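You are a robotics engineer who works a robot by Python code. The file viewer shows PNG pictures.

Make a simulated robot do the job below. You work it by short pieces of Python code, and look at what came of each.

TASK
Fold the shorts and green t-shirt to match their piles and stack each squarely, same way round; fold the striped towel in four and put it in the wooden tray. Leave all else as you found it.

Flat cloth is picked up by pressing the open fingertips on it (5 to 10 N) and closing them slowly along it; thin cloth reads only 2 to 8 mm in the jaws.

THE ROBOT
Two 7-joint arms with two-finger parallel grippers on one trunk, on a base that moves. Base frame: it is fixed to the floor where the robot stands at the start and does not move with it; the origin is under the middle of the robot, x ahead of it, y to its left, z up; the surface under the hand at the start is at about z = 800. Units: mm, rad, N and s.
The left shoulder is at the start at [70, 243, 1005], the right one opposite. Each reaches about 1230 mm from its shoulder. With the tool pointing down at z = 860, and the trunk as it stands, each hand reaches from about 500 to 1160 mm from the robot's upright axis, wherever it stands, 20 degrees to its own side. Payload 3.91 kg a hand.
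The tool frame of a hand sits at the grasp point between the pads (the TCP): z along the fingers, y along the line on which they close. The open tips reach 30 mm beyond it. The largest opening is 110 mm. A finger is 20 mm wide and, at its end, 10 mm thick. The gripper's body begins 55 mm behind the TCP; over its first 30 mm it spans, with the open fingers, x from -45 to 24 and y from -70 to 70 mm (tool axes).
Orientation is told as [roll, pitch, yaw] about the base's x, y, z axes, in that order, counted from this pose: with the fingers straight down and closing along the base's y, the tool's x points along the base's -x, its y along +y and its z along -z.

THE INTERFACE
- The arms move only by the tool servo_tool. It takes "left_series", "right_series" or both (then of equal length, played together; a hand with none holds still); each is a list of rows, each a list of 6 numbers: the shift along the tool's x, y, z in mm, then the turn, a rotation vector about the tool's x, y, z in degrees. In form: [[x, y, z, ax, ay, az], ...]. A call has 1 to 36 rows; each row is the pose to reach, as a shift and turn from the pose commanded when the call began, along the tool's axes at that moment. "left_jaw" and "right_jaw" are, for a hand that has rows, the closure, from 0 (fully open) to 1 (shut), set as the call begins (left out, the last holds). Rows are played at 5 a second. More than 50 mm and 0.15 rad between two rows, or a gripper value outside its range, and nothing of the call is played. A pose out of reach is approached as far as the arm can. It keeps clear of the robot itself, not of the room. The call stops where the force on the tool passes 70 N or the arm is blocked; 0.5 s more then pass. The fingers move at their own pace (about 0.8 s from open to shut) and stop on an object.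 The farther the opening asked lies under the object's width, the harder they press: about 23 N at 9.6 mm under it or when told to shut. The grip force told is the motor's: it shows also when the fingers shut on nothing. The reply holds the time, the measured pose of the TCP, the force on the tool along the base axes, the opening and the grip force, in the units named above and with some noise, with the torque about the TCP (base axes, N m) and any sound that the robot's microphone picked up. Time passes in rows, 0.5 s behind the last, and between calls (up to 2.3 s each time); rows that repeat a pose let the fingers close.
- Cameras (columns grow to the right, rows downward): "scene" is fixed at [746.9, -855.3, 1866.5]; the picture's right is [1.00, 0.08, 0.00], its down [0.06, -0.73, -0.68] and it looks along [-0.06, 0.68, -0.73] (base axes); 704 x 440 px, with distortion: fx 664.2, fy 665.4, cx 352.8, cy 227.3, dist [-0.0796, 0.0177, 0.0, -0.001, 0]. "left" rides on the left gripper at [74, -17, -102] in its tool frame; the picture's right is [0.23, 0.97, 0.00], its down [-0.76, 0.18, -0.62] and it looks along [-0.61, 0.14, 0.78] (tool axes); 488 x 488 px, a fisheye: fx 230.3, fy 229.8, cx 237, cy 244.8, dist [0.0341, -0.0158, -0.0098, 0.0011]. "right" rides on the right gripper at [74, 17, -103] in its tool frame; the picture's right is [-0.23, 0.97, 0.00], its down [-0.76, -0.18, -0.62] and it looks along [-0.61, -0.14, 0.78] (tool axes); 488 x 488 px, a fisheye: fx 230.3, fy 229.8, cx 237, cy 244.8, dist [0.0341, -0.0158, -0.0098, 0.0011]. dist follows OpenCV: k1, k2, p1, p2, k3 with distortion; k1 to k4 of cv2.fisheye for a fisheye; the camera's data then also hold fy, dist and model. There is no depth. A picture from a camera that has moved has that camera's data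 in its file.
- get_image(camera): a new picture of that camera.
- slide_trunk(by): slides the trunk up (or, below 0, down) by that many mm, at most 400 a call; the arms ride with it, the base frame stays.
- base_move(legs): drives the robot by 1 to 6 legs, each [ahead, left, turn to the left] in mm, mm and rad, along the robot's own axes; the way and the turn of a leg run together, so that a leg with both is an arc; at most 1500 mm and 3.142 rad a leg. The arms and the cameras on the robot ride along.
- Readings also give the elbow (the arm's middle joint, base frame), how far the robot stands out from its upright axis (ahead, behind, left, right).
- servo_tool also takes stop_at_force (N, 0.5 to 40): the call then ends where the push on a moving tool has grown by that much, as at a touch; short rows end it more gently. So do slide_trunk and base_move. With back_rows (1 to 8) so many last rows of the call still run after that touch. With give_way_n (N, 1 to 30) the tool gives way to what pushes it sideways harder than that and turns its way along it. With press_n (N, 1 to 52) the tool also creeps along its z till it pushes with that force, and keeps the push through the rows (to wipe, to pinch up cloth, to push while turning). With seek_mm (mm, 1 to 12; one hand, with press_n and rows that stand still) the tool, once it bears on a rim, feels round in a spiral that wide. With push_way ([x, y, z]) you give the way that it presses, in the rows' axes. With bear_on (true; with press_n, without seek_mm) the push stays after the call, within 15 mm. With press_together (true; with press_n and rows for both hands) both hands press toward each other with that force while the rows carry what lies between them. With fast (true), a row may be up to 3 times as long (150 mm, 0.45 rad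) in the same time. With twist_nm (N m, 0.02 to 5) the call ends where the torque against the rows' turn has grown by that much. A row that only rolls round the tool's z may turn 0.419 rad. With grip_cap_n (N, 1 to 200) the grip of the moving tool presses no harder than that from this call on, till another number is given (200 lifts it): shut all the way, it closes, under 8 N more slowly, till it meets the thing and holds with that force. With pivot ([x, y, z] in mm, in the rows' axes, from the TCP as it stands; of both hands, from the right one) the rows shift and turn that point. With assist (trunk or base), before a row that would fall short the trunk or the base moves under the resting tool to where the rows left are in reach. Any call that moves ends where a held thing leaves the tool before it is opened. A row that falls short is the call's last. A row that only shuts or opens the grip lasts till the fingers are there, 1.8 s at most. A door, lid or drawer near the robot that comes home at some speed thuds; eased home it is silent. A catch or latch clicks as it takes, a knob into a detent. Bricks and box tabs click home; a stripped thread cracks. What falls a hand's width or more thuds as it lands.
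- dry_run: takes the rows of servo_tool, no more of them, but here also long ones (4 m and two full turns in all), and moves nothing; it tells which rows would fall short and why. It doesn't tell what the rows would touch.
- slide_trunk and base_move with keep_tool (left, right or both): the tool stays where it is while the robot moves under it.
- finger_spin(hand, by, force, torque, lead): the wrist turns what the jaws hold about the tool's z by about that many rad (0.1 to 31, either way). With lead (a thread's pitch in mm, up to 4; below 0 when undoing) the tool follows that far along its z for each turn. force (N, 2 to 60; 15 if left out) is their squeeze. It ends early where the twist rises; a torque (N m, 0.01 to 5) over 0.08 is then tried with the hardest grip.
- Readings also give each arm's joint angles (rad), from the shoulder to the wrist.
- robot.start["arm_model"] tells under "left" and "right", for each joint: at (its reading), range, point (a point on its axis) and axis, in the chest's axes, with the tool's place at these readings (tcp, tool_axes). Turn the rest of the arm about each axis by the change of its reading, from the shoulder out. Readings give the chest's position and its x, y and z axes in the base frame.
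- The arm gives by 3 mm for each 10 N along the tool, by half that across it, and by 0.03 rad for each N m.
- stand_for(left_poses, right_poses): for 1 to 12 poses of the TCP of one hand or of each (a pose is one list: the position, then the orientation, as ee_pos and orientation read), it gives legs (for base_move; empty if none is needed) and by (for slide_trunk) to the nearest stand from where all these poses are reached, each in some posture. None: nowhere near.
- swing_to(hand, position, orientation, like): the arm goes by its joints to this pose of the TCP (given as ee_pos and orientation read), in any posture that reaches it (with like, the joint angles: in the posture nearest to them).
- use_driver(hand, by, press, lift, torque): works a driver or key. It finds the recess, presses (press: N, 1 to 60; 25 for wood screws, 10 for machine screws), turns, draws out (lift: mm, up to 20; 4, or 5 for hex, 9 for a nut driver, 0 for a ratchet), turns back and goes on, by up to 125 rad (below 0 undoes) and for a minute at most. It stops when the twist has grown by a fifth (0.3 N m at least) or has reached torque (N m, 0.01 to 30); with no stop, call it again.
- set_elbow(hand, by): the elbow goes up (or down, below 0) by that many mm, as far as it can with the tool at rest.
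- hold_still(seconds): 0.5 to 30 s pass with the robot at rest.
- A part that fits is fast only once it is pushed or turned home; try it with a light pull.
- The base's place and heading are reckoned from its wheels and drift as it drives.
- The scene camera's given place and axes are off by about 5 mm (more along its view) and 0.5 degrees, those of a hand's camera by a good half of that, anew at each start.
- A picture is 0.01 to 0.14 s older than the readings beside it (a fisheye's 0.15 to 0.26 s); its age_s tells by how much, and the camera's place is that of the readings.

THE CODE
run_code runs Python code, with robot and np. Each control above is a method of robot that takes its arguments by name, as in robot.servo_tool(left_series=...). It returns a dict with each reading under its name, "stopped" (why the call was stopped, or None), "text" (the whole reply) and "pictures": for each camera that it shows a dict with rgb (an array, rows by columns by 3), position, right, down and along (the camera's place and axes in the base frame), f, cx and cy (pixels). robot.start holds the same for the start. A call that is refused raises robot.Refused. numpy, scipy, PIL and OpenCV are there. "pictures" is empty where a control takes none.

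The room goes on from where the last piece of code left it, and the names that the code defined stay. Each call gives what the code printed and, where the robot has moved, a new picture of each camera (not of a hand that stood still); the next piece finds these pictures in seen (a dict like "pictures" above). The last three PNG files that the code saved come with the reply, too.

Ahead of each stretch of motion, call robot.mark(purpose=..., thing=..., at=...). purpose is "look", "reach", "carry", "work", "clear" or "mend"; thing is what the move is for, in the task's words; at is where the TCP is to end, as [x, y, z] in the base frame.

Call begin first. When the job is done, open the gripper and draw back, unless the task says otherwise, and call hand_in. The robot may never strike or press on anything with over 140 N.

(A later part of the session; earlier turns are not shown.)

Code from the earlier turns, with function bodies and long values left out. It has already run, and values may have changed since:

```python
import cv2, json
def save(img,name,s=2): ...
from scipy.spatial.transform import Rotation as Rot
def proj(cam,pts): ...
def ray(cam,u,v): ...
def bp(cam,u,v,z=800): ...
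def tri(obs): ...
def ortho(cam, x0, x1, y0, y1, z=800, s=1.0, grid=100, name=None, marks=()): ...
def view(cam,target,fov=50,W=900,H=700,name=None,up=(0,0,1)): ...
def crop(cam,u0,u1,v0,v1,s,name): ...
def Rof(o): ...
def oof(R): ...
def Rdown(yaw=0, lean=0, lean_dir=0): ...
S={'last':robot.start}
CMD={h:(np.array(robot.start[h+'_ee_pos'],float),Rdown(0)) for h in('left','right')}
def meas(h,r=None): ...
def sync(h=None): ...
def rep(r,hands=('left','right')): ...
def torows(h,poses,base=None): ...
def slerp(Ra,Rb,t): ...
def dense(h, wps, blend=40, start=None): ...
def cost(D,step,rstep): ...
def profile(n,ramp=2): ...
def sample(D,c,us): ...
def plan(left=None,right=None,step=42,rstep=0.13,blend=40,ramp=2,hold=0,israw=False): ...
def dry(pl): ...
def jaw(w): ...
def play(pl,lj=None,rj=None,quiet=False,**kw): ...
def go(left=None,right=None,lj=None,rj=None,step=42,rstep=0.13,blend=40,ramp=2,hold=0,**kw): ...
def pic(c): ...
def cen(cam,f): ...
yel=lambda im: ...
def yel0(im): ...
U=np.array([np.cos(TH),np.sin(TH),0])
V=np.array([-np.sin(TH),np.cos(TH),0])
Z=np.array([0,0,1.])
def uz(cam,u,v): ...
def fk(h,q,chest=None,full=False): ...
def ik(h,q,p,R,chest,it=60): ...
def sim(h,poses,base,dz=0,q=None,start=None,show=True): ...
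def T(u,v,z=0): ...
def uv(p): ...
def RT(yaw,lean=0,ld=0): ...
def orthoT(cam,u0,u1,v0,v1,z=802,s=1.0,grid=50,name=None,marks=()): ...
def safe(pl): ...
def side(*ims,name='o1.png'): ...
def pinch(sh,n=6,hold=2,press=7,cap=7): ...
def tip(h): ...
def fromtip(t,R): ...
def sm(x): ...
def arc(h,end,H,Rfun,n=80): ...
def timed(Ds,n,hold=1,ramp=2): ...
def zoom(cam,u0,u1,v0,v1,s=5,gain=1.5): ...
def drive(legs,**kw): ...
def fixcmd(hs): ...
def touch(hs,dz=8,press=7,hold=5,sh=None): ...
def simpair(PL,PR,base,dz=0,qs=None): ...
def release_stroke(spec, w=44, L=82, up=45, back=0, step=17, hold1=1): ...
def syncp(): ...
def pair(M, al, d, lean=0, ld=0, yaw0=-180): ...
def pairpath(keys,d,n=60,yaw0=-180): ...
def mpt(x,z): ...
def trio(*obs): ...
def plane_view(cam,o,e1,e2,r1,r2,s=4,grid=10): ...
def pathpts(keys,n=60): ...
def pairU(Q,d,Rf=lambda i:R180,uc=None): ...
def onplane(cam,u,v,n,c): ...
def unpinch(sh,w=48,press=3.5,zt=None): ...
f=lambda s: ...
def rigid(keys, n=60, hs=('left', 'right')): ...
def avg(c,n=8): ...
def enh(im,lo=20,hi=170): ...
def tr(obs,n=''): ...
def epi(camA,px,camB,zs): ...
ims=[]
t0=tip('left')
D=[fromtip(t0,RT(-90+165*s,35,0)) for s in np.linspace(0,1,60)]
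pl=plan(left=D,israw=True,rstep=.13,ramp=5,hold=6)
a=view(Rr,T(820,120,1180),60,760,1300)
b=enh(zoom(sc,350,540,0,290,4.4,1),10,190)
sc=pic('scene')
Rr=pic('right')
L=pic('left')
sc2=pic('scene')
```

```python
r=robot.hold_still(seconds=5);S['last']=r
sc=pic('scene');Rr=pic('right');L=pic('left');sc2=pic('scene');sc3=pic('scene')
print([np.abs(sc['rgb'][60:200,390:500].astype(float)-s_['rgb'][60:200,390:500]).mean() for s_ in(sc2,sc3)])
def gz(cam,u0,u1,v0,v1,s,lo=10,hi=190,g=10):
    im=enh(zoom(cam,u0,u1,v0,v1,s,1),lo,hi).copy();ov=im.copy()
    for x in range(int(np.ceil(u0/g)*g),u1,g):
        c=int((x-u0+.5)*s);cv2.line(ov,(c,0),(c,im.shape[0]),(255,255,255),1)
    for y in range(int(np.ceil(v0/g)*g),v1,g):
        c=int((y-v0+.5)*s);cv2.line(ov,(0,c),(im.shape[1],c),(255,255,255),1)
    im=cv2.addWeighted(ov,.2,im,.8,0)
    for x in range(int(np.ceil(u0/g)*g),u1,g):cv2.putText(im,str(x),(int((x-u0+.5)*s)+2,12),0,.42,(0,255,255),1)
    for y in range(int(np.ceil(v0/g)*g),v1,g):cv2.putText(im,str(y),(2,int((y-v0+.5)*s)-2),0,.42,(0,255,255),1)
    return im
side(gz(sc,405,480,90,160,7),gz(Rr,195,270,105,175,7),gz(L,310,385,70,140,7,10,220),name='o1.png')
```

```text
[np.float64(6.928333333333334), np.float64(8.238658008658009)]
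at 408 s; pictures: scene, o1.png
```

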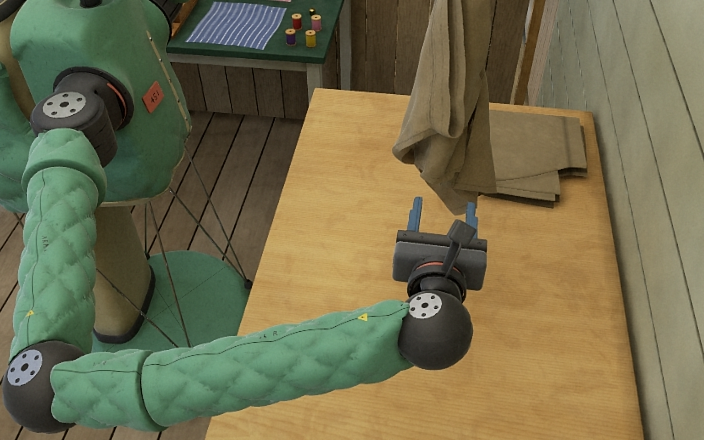

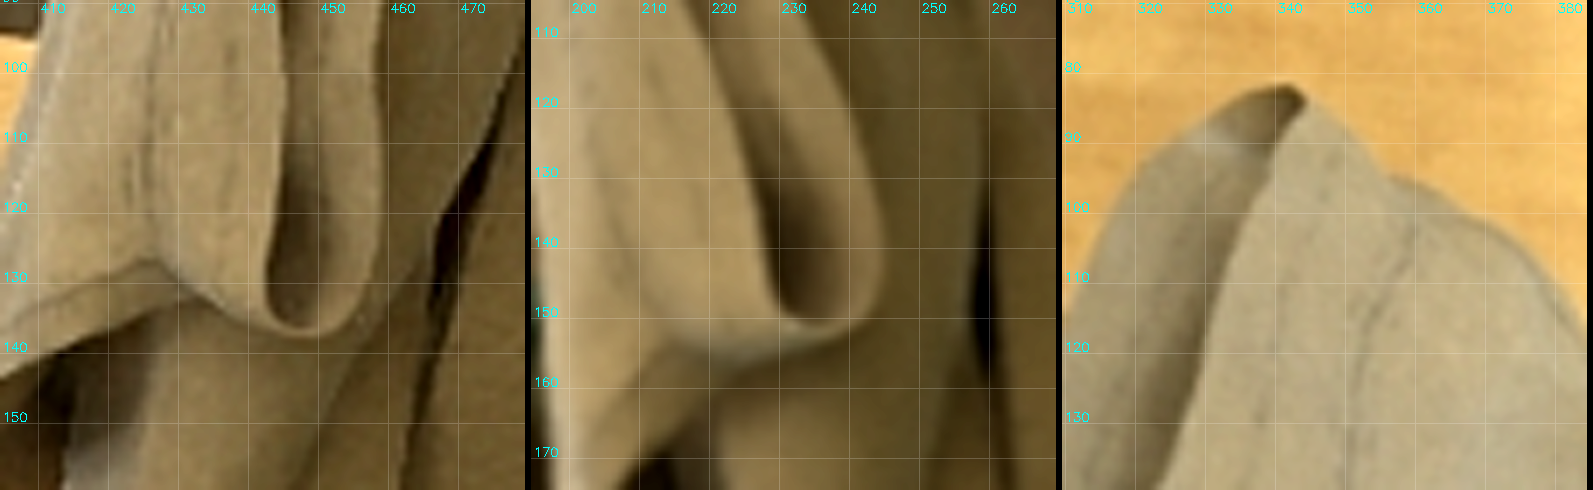

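```python
C0=tr([(sc,448,137.7),(Rr,235.5,152),(L,341,82)],'bottom of loop')
tr([(Rr,235.5,152),(L,341,82)],'RL')
C1=tr([(sc,426.5,126.5),(Rr,212,152),(L,356,95)],'band seam at side')
tr([(Rr,212,152),(L,356,95)],'RL')
# edges of the two layers: intersect rays by height
for nm,ps,pr in(('near',[(442.5,128),(444,115),(445.3,100)],None),('far',[(457,127),(458.8,115),(458.3,100)],None)):
    for p_ in ps:
        print(nm,p_,[(z,uv(q).round().tolist(),proj(Rr,q).round().tolist(),proj(L,q).round().tolist()) for z in(1150,1175,1200,1225) for q in[onplane(sc,*p_,Z,z)]])
```

```text
bottom of loop [828.  21.] 1200.0 [2.  2.5 0.7]
RL [827.  21.] 1201.0 [1.5 1.5]
band seam at side [795.  40.] 1203.0 [0.8 4.3 5. ]
RL [795.  40.] 1203.0 [4.7 4.7]
near (442.5, 128) [(1150, [822.0, 108.0], [239.0, 161.0], [346.0, 127.0]), (1175, [821.0, 76.0], [236.0, 155.0], [345.0, 112.0]), (1200, [820.0, 44.0], [232.0, 148.0], [345.0, 95.0]), (1225, [819.0, 12.0], [226.0, 139.0], [344.0, 76.0])]
near (444, 115) [(1150, [823.0, 146.0], [239.0, 154.0], [343.0, 144.0]), (1175, [822.0, 112.0], [236.0, 148.0], [343.0, 130.0]), (1200, [821.0, 79.0], [232.0, 141.0], [343.0, 113.0]), (1225, [820.0, 45.0], [228.0, 132.0], [342.0, 95.0])]
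near (445.3, 100) [(1150, [823.0, 191.0], [239.0, 146.0], [339.0, 164.0]), (1175, [822.0, 156.0], [236.0, 140.0], [340.0, 151.0]), (1200, [821.0, 121.0], [232.0, 134.0], [340.0, 136.0]), (1225, [820.0, 86.0], [228.0, 125.0], [340.0, 118.0])]
far (457, 127) [(1150, [846.0, 115.0], [253.0, 157.0], [333.0, 127.0]), (1175, [845.0, 83.0], [250.0, 151.0], [333.0, 113.0]), (1200, [843.0, 50.0], [247.0, 143.0], [332.0, 96.0]), (1225, [841.0, 18.0], [243.0, 134.0], [331.0, 78.0])]
far (458.8, 115) [(1150, [849.0, 149.0], [252.0, 150.0], [331.0, 143.0]), (1175, [847.0, 116.0], [250.0, 144.0], [330.0, 129.0]), (1200, [845.0, 82.0], [247.0, 137.0], [330.0, 113.0]), (1225, [843.0, 49.0], [243.0, 128.0], [329.0, 95.0])]
far (458.3, 100) [(1150, [846.0, 194.0], [250.0, 143.0], [329.0, 163.0]), (1175, [845.0, 159.0], [247.0, 137.0], [329.0, 150.0]), (1200, [843.0, 124.0], [245.0, 130.0], [329.0, 135.0]), (1225, [841.0, 89.0], [241.0, 122.0], [328.0, 118.0])]
at 408 s; pictures: none, as the robot has not moved
```

```python
az=130;aa=T(np.cos(np.radians(az)),np.sin(np.radians(az)))
Ra=RT(az-180,88,az)
E=T(829,25,1213)
pl=plan(right=[fromtip(E-aa*130+Z*5,RT(-62,87,118)),fromtip(E-aa*35,Ra)],step=28,rstep=.1,hold=1)
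safe(pl)
robot.mark(purpose='reach',thing='shorts',at=list(map(float,E)))
play(pl,rj=62)
sc=pic('scene');Rr=pic('right');L=pic('left')
side(gz(sc,400,520,80,200,5),gz(Rr,130,350,40,260,3),name='o1.png')
```

```text
t=411.3 stop=None
  right p=[ 868.6  -73.  1214.4] o=[  3.6  87.9 -49.6] F=[2.7 2.8 1.5] w=62.9 g=0.1 err=[0.7 1.9 0.4]
  > right joints allow a turn about the tool's z of: [4.887, -2.094]
at 412 s; pictures: scene, right, o1.png
```

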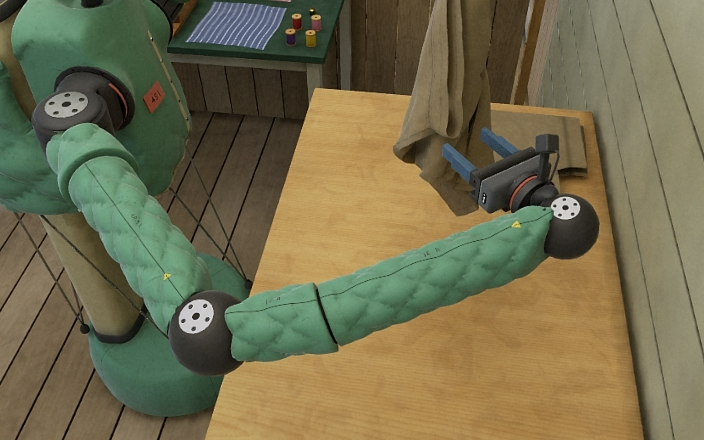

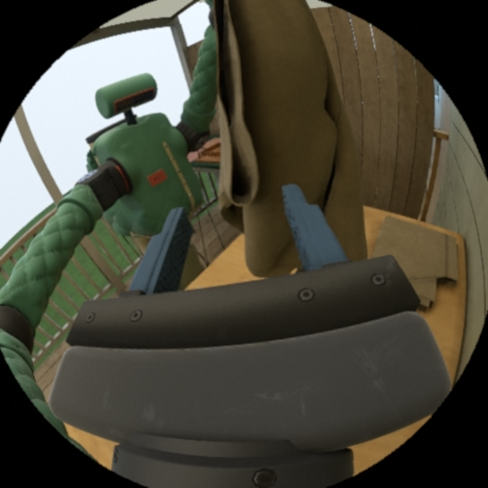

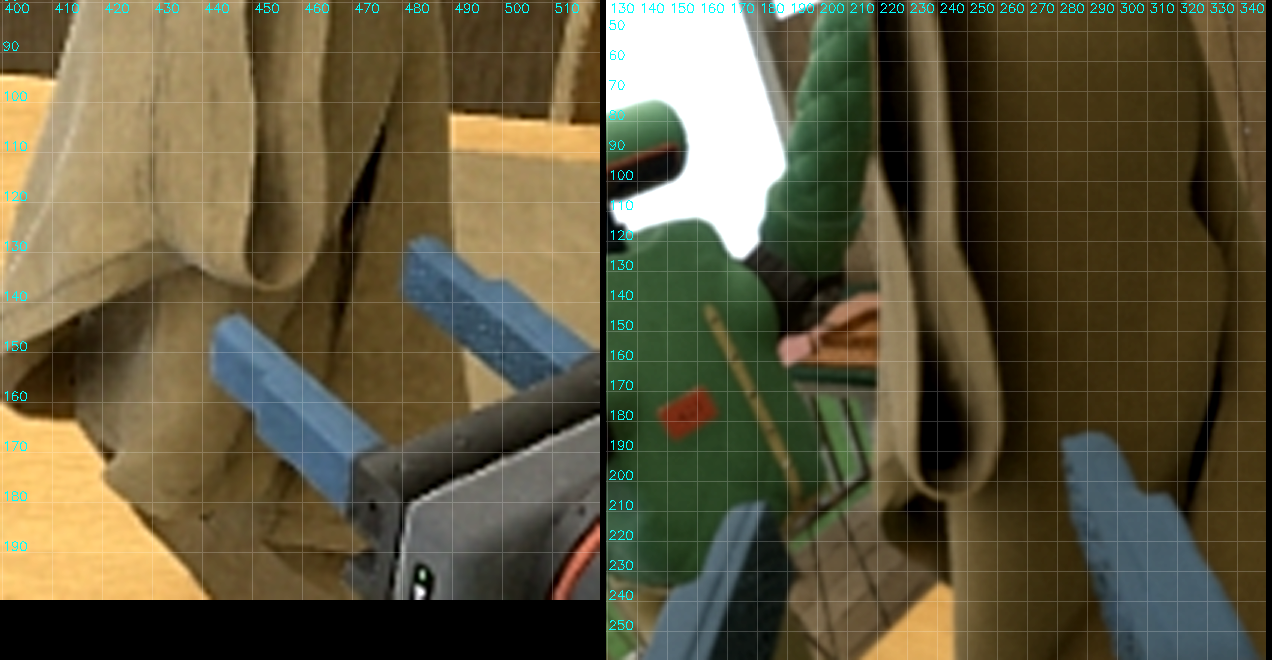

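```python
p=tr([(sc,452.5,137.5),(Rr,242,206)],'loop bottom')
P,R_=meas('right');print('tool coords',(R_.T@(p-P)).round(1))
q=tr([(sc,431,128),(Rr,222,203)],'seam');print((R_.T@(q-P)).round(1))
```

```text
loop bottom [837.  19.] 1201.0 [1. 1.]
tool coords [-11.    0.4  55. ]
seam [802.  33.] 1197.0 [7.8 7.8]
[-14.3 -17.3  88. ]
at 412 s; pictures: none, as the robot has not moved
```

```python
P,R_=CMD['right']
tgt=P+R_@np.array([2,-5,57.])
robot.mark(purpose='reach',thing='shorts',at=list(map(float,tgt)))
go(right=[(tgt,R_)],step=18,ramp=1)
play({'right':[CMD['right']]*5},rj=0,grip_cap_n=200)
sc=pic('scene');Rr=pic('right');L=pic('left')
side(gz(sc,400,520,80,200,5),gz(Rr,130,350,40,260,3),name='o1.png')
```

```text
t=413.0 stop=None
  right p=[ 830.   -30.4 1214.4] o=[  3.4  87.9 -49.9] F=[2.6 2.7 1.7] w=62.9 g=0.0 err=[0.2 1.7 0.3]
  > right joints allow a turn about the tool's z of: [4.887, -2.269]
t=415.0 stop=None
  right p=[ 830.3  -30.9 1214.2] o=[  3.   88.1 -50.3] F=[2.5 3.1 1.4] w=3.2 g=22.6 err=[0.5 1.2 0.1]
  > right joints allow a turn about the tool's z of: [4.887, -2.269]
at 415 s; pictures: scene, right, o1.png
```

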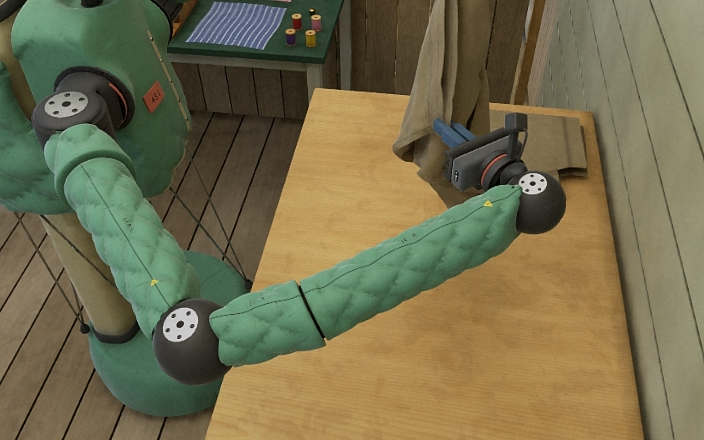

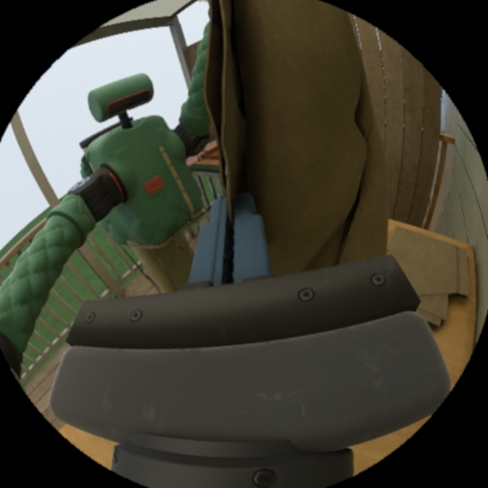

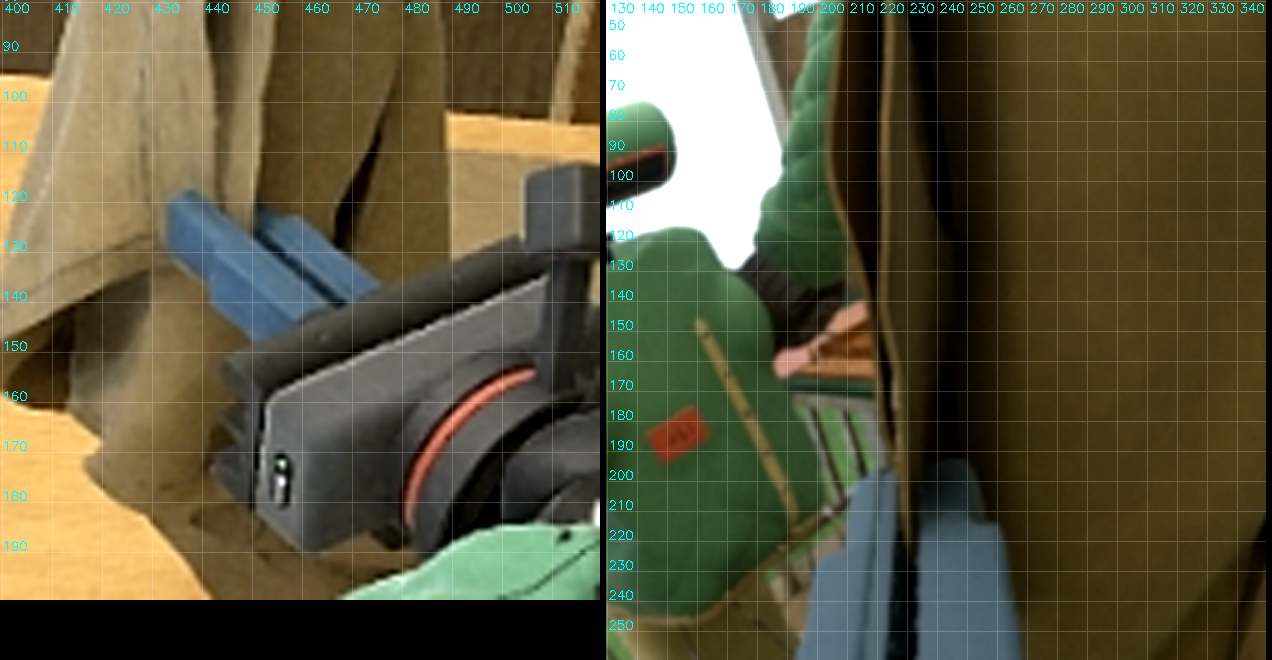

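```python
from scipy.interpolate import PchipInterpolator as PI
def keypath(K,n=80,s=None):
    # K rows: u,v,z,yaw,lean,ld (tips, table frame)
    K=np.array(K,float);s=np.arange(len(K)) if s is None else np.array(s,float)
    Q=PI(s,K)(np.linspace(s[0],s[-1],n))
    return [fromtip(T(*q[:3]),RT(*q[3:6])) for q in Q]
tl,tr_=tip('left'),tip('right');print(uv(tl),tl[2],uv(tr_),tr_[2],np.linalg.norm(tl-tr_))
Lk=[[*uv(tl),tl[2],75,35,0],[855,190,1500,84,35,0],[905,240,1430,92,34,0],[945,220,1380,96,32,0]]
Rk=[[*uv(tr_),tr_[2],-50,88,130],[805,-30,1305,-90,60,90],[695,25,1360,-135,30,45],[615,220,1380,-180,8,0]]
Dl,Dr=keypath(Lk),keypath(Rk)
d=[np.linalg.norm(a[0]+30*a[1][:,2]-b[0]-30*b[1][:,2]) for a,b in zip(Dl,Dr)];print(np.round(d[::8]))
pl=timed({'left':Dl,'right':Dr},26,hold=3)
print(robot.dry_run(**{h+'_series':torows(h,pl[h]) for h in pl})['text'])
for h in pl:
    print(h,max(np.linalg.norm(a[0]-b[0]) for a,b in zip(pl[h][:-1],pl[h][1:])),max(Rot.from_matrix(a[1].T@b[1]).magnitude() for a,b in zip(pl[h][:-1],pl[h][1:])))
```

```text
[820. 120.] 1530.0 [811.00590387  38.66590958] 1213.0095103419956 327.3821903582237
[327. 313. 305. 300. 294. 295. 304. 309. 308. 312.]
every row is in reach
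left 14.231961185605117 0.02033326170000671
right 32.8756841566428 0.12072670548859098
at 416 s; pictures: scene
```

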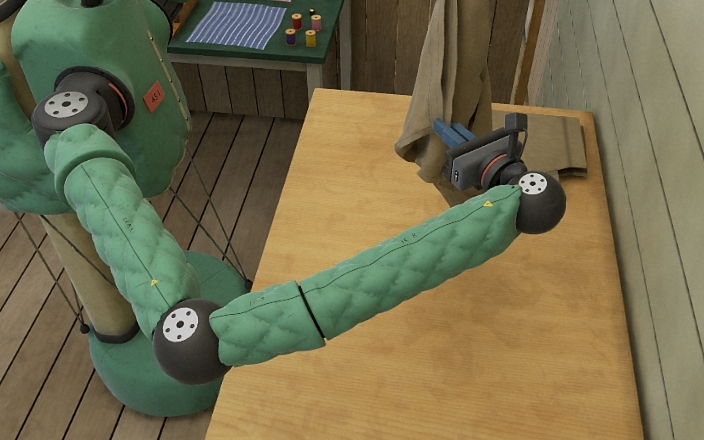

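```python
robot.mark(purpose='work',thing='shorts',at=list(map(float,T(780,220,1408))))
play(pl)
sc=pic('scene');Rr=pic('right');L=pic('left')
save(enh(plane_view(sc,T(0,220,0),U,Z,(420,1140),(780,1400),s=1.7,grid=50),10,190),'o1.png',1)
```

```text
t=422.4 stop=None
  left p=[ 938.6  168.2 1405.8] o=[-31.6   3.2  91.6] F=[-1.4  0.3 -1.1] w=3.4 g=22.8 err=[-1.6  2.   0.4]
  right p=[ 623.1  186.8 1409.4] o=[  0.2   8.1 176.9] F=[ 1.7 -0.1 -2. ] w=3.2 g=23.2 err=[ 0.6  2.3 -0.3]
  > left joints allow a turn about the tool's z of: [5.585, -0.349]
  > right joints allow a turn about the tool's z of: [1.92, -4.363]
at 423 s; pictures: scene, right, left, o1.png
```

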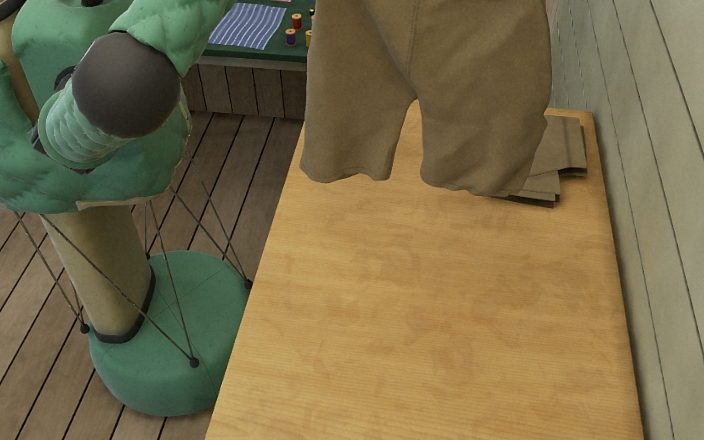

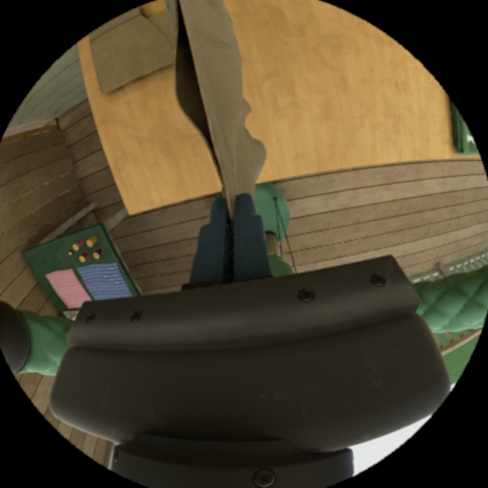

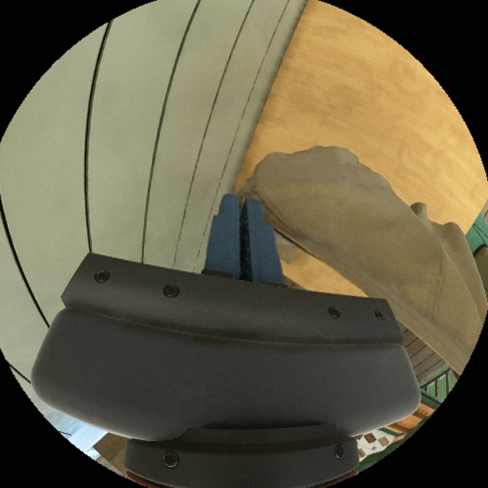

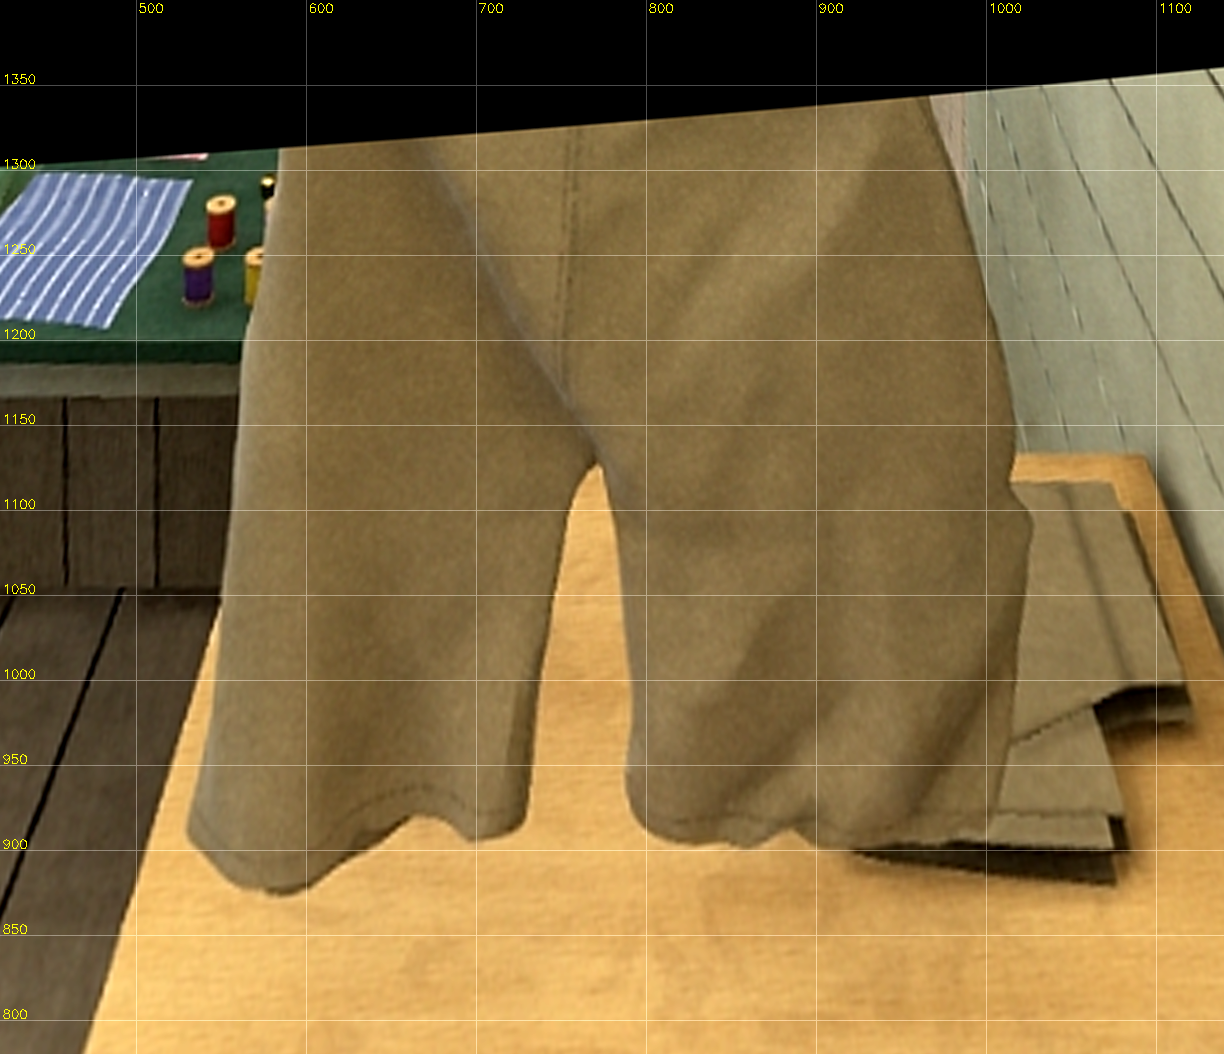

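```python
Lk=[[945,220,1380,96,32,0],[975,200,1305,96,33,0],[990,135,1270,96,34,0],[995,75,1238,94,34,0]]
Rk=[[615,220,1380,-180,8,0],[637,200,1305,-180,6,0],[648,135,1270,-180,4,0],[650,75,1238,-180,3,0]]
Dl,Dr=keypath(Lk),keypath(Rk)
pl=plan(left=Dl,right=Dr,israw=True,step=20,hold=1)
print(robot.dry_run(**{h+'_series':torows(h,pl[h]) for h in pl})['text'])
q=sim('left',[Dl[-1]],(68,295))
for by_,K in((-125,[[995,75,1238,94,34,0],[998,-150,1030,90,28,10],[1000,-360,825,85,28,35]]),):
    q=sim('left',[fromtip(T(*k[:3]),RT(*k[3:])) for k in K],(50,by_),q=q)
q=sim('right',[Dr[-1]],(68,295))
q=sim('right',[fromtip(T(*k[:3]),RT(*k[3:])) for k in [[650,75,1238,-180,3,0],[653,-150,1030,-180,15,90],[655,-360,825,-180,35,90]]],(50,-125),q=q)
```

```text
every row is in reach
left [ 981.   19. 1263.] err 0 0.00 [ 2.09 -0.1  -1.77  1.    1.63 -1.34  2.7 ] margin 0.30 j2 elbow [ 604.  446. 1366.]
left [ 981.   19. 1263.] err 0 0.00 [ 2.12  0.58 -1.8   1.48  1.58 -1.3   2.5 ] margin 0.51 j7 elbow [ 527.  383. 1347.]
left [ 974. -209. 1056.] err 0 0.00 [ 1.92  0.23 -1.86  1.42  1.47 -1.29  2.72] margin 0.28 j7 elbow [ 624.  209. 1283.]
left [ 966. -424.  851.] err 0 0.00 [ 1.65 -0.25 -1.94  0.91  1.39 -1.39  2.64] margin 0.15 j2 elbow [ 633.  -51. 1137.]
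right [ 652.   38. 1268.] err 0 0.00 [ 2.32  0.98 -1.74  2.03 -1.03  1.78  1.14] margin 0.23 j6 elbow [ 383. -374. 1331.]
right [ 652.   38. 1268.] err 0 0.00 [ 2.27  0.22 -1.69  1.69 -0.93  1.54  1.47] margin 0.47 j6 elbow [ 528. -451. 1452.]
right [ 643. -195. 1059.] err 0 0.00 [ 2.05  0.78 -1.81  2.19 -1.19  1.21  1.39] margin 0.33 j4 elbow [ 487. -722. 1288.]
right [ 632. -414.  850.] err 0 0.00 [ 1.68  1.33 -1.91  2.22 -1.25  0.9   0.77] margin 0.29 j4 elbow [ 285. -883. 1113.]
at 425 s; pictures: scene
```

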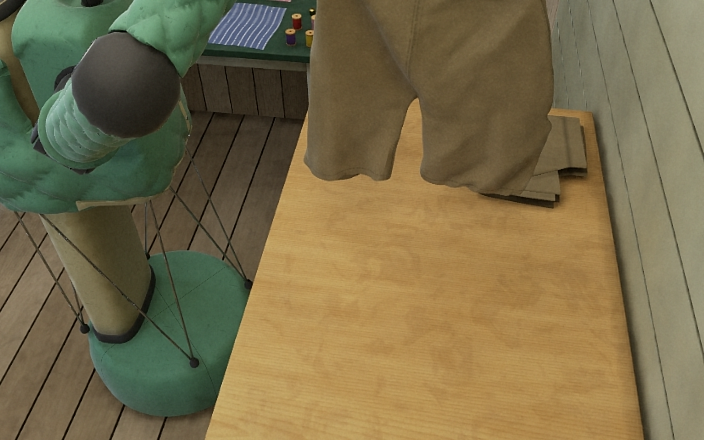

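```python
robot.mark(purpose='work',thing='shorts',at=list(map(float,T(822,75,1266))))
play(pl)
sc=pic('scene');L=pic('left');Rr=pic('right')
save(enh(zoom(sc,260,620,0,260,3.6,1),10,200),'o1.png',1)
```

```text
t=428.7 stop=None
  left p=[ 978.6   18.5 1262.8] o=[-33.7   2.2  90. ] F=[-4.3  0.4 -0.8] w=3.4 g=22.8 err=[-2.3 -0.1 -0.1]
  right p=[ 653.1   38.9 1266.9] o=[  0.    3.5 176.7] F=[ 4.8  0.1 -1.4] w=3.2 g=22.8 err=[ 1.4  1.4 -1.1]
  > left joints allow a turn about the tool's z of: [5.585, -0.349]
  > right joints allow a turn about the tool's z of: [1.92, -4.189]
at 429 s; pictures: scene, right, left, o1.png
```

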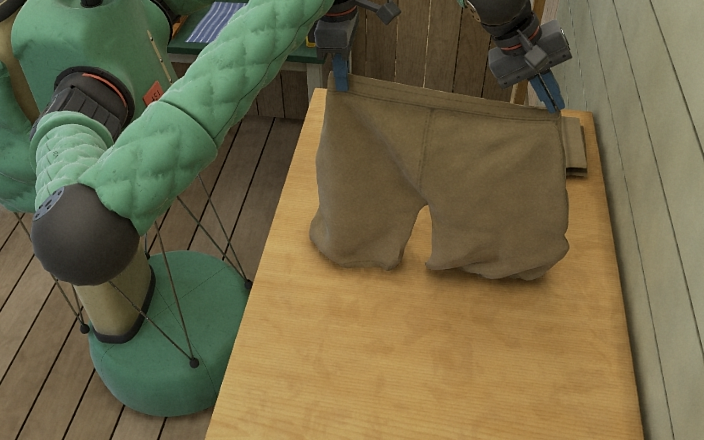

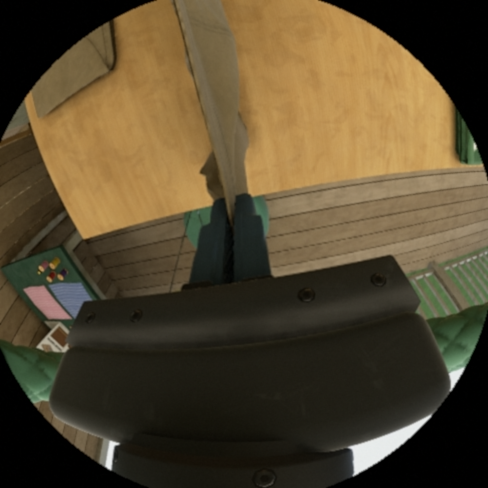

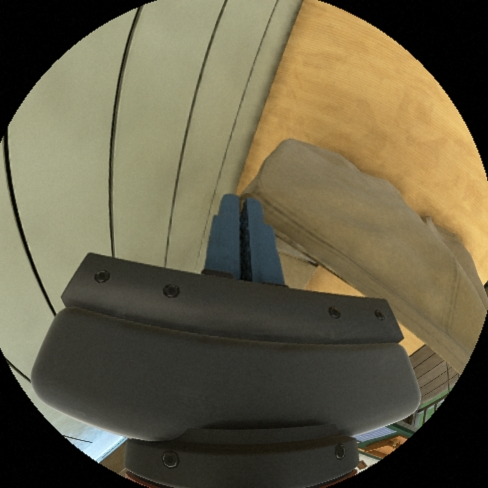

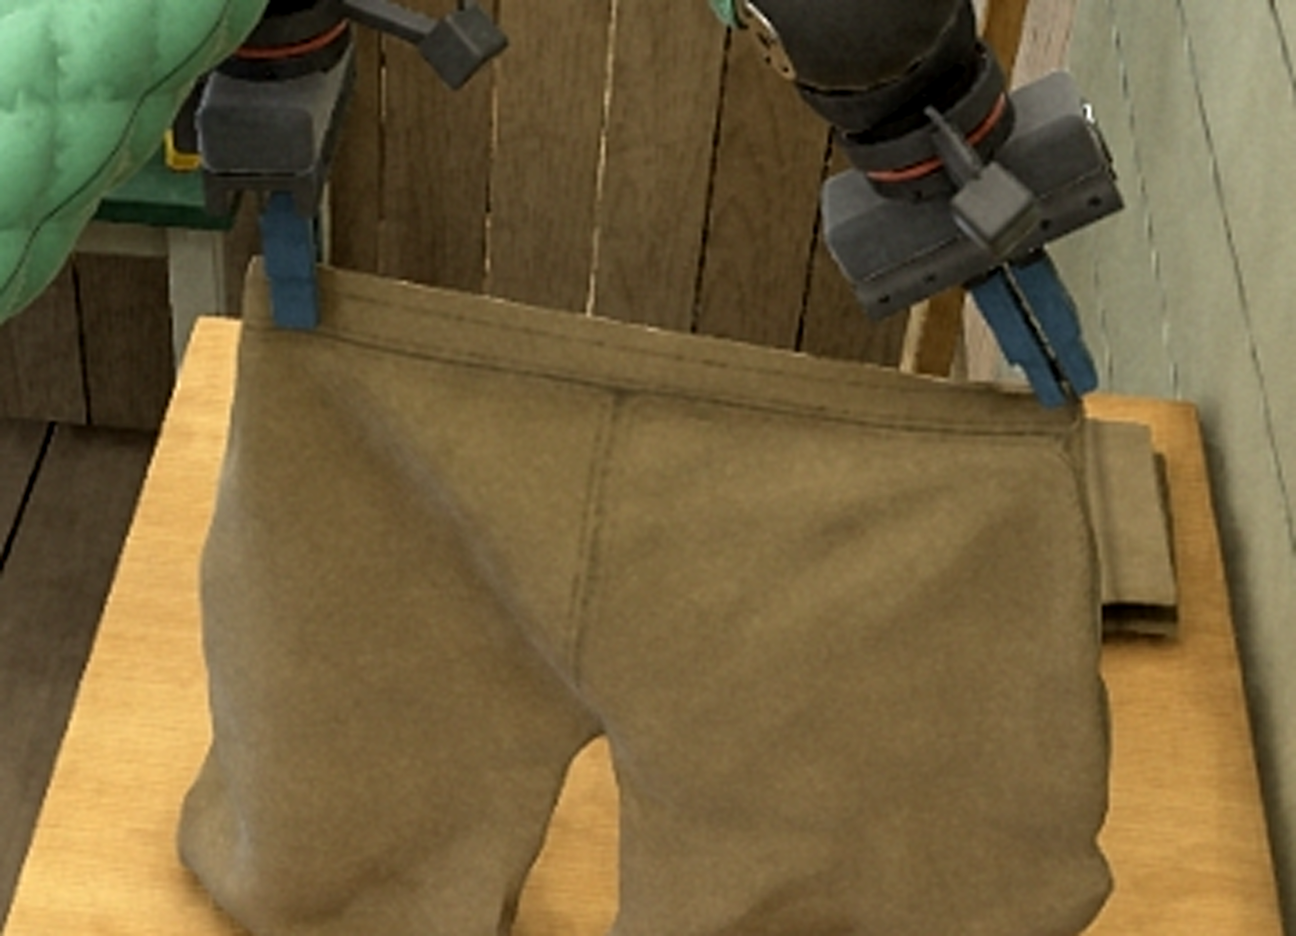

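```python
go(left=[(CMD['left'][0]-V*12-Z*8-U*4,CMD['left'][1])],right=[(CMD['right'][0]-V*12-Z*8+U*5,CMD['right'][1])],step=12,ramp=1,quiet=True)
keep={h:CMD[h] for h in CMD}
r=drive([[-32,-425,-0.027]],keep_tool='both')
for h in CMD: print(h,(meas(h)[0]-keep[h][0]).round(1))
```

```text
t=440.6 stop=None
  left p=[ 971.6   17.4 1255.2] o=[-34.    2.3  89.6] F=[-0.6  0.2 -0.8] w=3.4 g=22.8 err=[0. 0. 0.]
  right p=[ 653.7   38.2 1260. ] o=[  0.3   3.2 176.6] F=[ 1.4  0.1 -1.4] w=3.2 g=23.3 err=[0. 0. 0.]
  base [35.7, -124.0, -0.006]
left [-4.6 10.6  0.3]
right [-2.3 12.9  0. ]
at 441 s; pictures: scene, right, left
```

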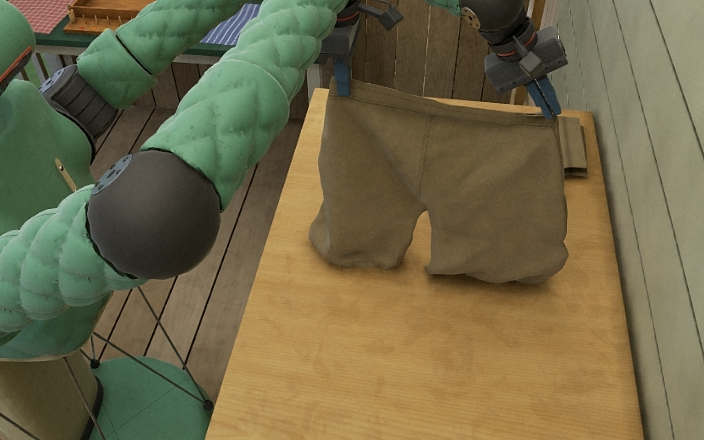

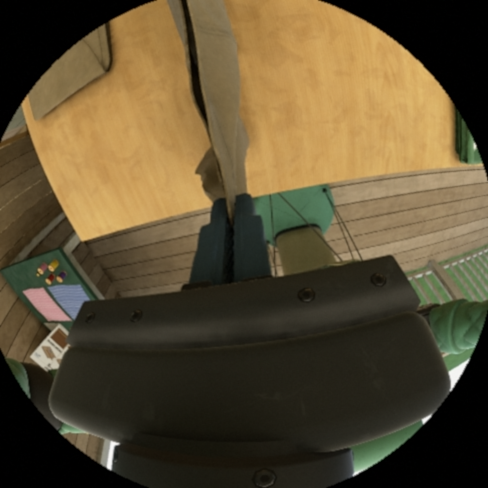

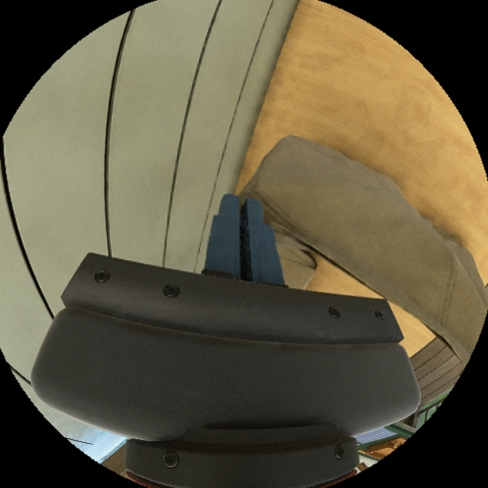

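```python
tl,tr_=tip('left'),tip('right')
Lk=[[*uv(tl),tl[2],94,34,0],[992,-40,1150,92,30,5],[995,-205,1000,88,28,18],[995,-378,820,84,28,35]]
Rk=[[*uv(tr_),tr_[2],-180,3,0],[654,-35,1145,-180,6,60],[655,-195,995,-180,20,90],[655,-362,822,-180,38,90]]
Dl,Dr=keypath(Lk,s=[0,1,2.6,4.4]),keypath(Rk,s=[0,1,2.6,4.4])
pl=plan(left=Dl,right=Dr,israw=True,step=26,hold=1)
safe(pl)
robot.mark(purpose='work',thing='shorts',at=list(map(float,T(825,-380,846))))
play(pl)
sc=pic('scene');L=pic('left');Rr=pic('right')
save(enh(orthoT(sc,460,1240,-430,260,z=805,s=1.6,grid=50),10,200),'o1.png',1)
```

```text
t=447.2 stop=None
  left p=[ 958.9 -444.   846.4] o=[-21.8 -18.   84.3] F=[-1.9  1.4  0.6] w=3.4 g=22.9 err=[-0.7 -1.9 -0.1]
  right p=[ 632.  -419.9  844.6] o=[-38.1   0.  176.4] F=[2.7 0.5 0.4] w=3.2 g=22.9 err=[-0.  -2.4 -1. ]
  > left joints allow a turn about the tool's z of: [5.585, -0.349]
  > right joints allow a turn about the tool's z of: [2.443, -3.665]
at 447 s; pictures: scene, right, left, o1.png
```

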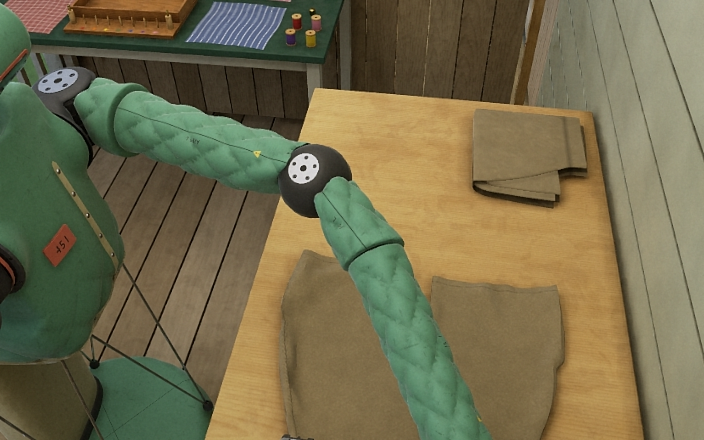

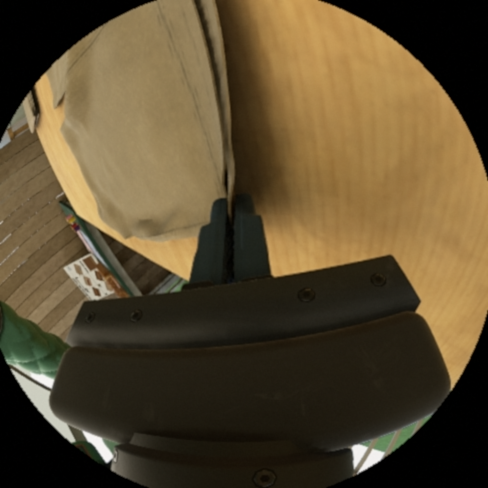

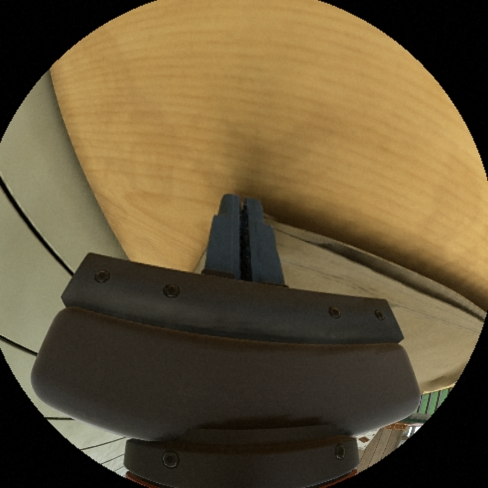

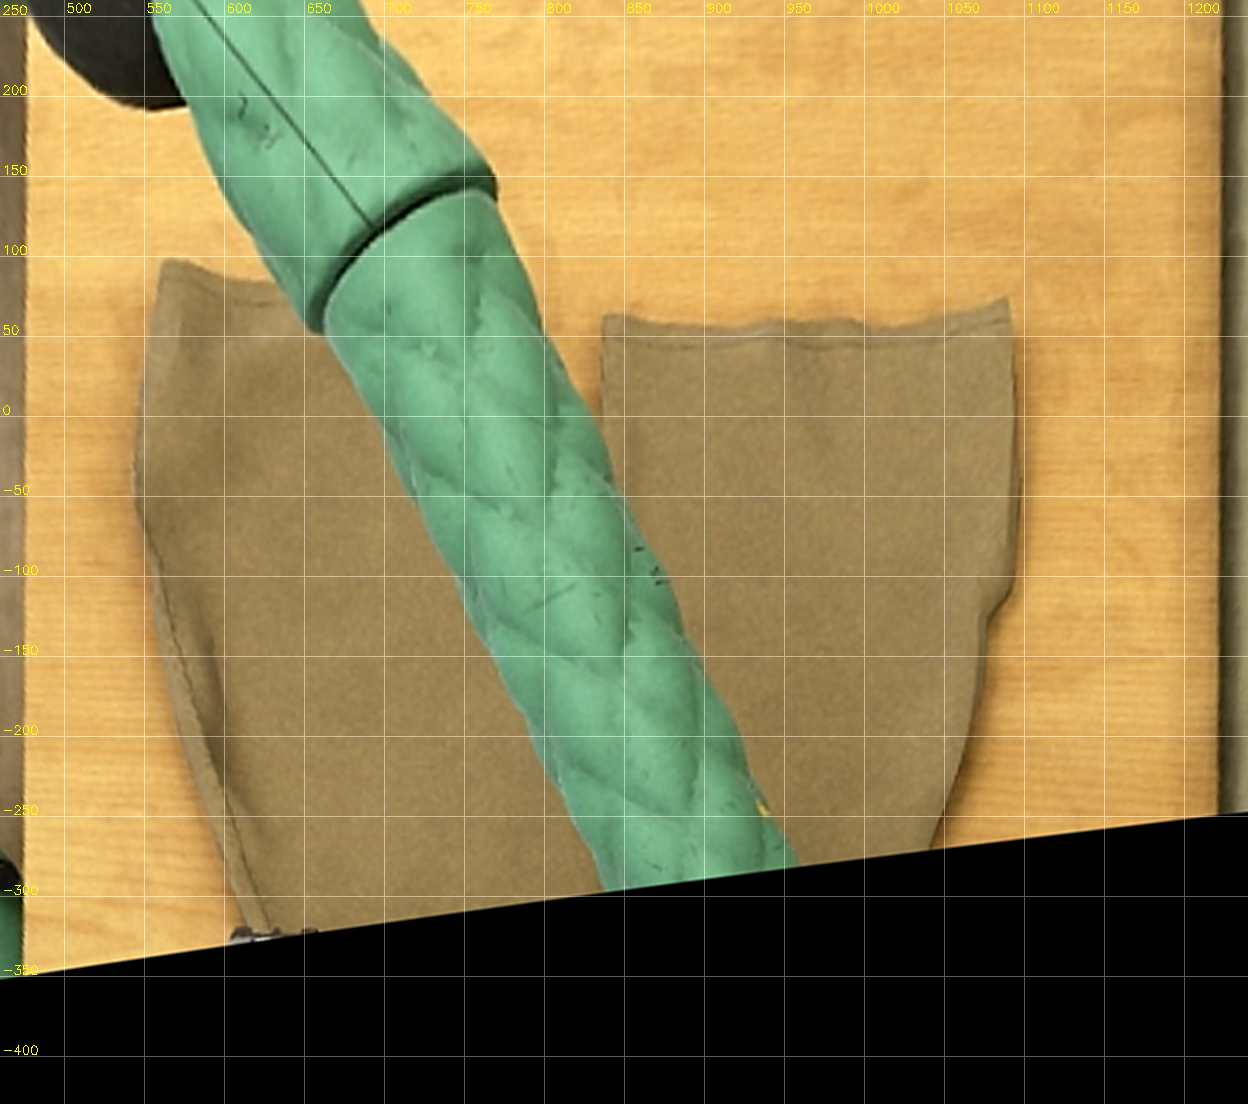

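```python
tl,tr_=tip('left'),tip('right');zl=CMD['left'][1][:,2];zr=CMD['right'][1][:,2]
a=tl-zl*45+Z*10;b=tr_-zr*48+Z*8
Lk=[[*uv(tl),tl[2],84,28,35],[*uv(a),a[2],82,28,35],[960,-250,960,20,15,20],[990,-80,980,-45,6,0],[1040,30,950,-90,0,0]]
Rk=[[*uv(tr_),tr_[2],-180,38,90],[*uv(b),b[2],-180,38,90],[680,-420,940,-160,24,90],[780,-410,980,-120,8,90],[900,-390,975,-90,0,90]]
Dl,Dr=keypath(Lk,s=[0,.6,2,3.3,4.3]),keypath(Rk,s=[0,.6,2,3.3,4.3])
p1=plan(left=[CMD['left']],right=[CMD['right']],ramp=0,hold=1)
p2=timed({'left':Dl,'right':Dr},30,hold=1)
pl={h:p1[h]+p2[h] for h in p1}
for h in pl:
    print(h,max(np.linalg.norm(a[0]-b[0]) for a,b in zip(pl[h][:-1],pl[h][1:])),max(Rot.from_matrix(a[1].T@b[1]).magnitude() for a,b in zip(pl[h][:-1],pl[h][1:])))
safe(pl)
robot.mark(purpose='reach',thing='shorts',at=list(map(float,T(970,-180,990))))
play(pl,lj=36,rj=30)
sc=pic('scene');L=pic('left');Rr=pic('right')
save(enh(orthoT(sc,460,1240,-430,260,z=805,s=1.6,grid=50),10,200),'o1.png',1)
side(enh(orthoT(L,500,1160,-450,160,z=805,s=1.25,grid=50),10,200),enh(orthoT(Rr,500,1160,-450,160,z=805,s=1.25,grid=50),10,200),name='o2.png')
```

```text
left 23.357273293274528 0.1547194412104263
right 20.75545114590337 0.09848655489781458
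Traceback (most recent call last):
  File "code133", line 14, in <module>
    play(pl,lj=36,rj=30)
    ~~~~^^^^^^^^^^^^^^^^
  File "code4", line 76, in play
    r=robot.servo_tool(**args,**kw);S['last']=r
Refused: row 13 steps farther than a row can; nothing moved
at 447 s; pictures: scene
```

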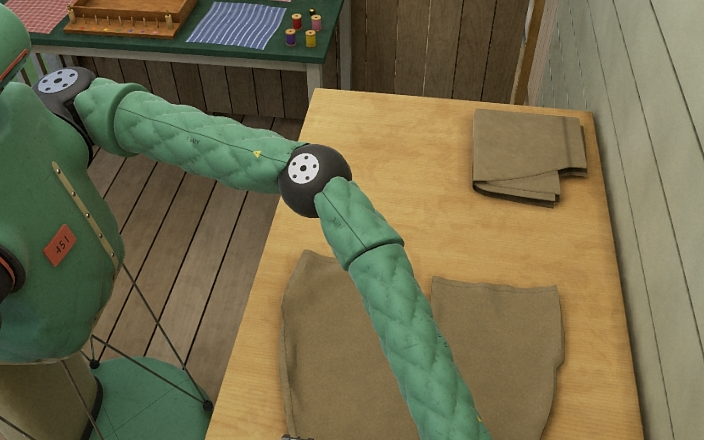

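```python
p2=plan(left=Dl,right=Dr,israw=True,step=30,rstep=.135,hold=1)
pl={h:p1[h]+p2[h] for h in p1};print(len(pl['left']),min(np.linalg.norm(a[0]-b[0]) for a,b in zip(pl['left'],pl['right'])))
safe(pl)
play(pl,lj=36,rj=30)
sc=pic('scene');L=pic('left');Rr=pic('right')
save(enh(orthoT(sc,460,1240,-430,260,z=805,s=1.6,grid=50),10,200),'o1.png',1)
side(enh(orthoT(L,500,1160,-450,160,z=805,s=1.25,grid=50),10,200),enh(orthoT(Rr,500,1160,-450,160,z=805,s=1.25,grid=50),10,200),name='o2.png')
```

```text
30 306.2977845621713
t=454.8 stop=None
  left p=[1039.8  -33.2  980.5] o=[  0.1   0.1 -93.4] F=[0.2 0.1 0.2] w=36.4 g=0.0 err=[-0.2 -3.3  0.5]
  right p=[ 875.9 -444.6 1004.2] o=[  0.1   0.1 -93.2] F=[0.6 0.2 0. ] w=30.2 g=0.1 err=[-0.2 -3.4 -0.8]
  > left joints allow a turn about the tool's z of: [1.92, -4.014]
  > right joints allow a turn about the tool's z of: [3.84, -2.094]
at 455 s; pictures: scene, right, left, o1.png, o2.png
```

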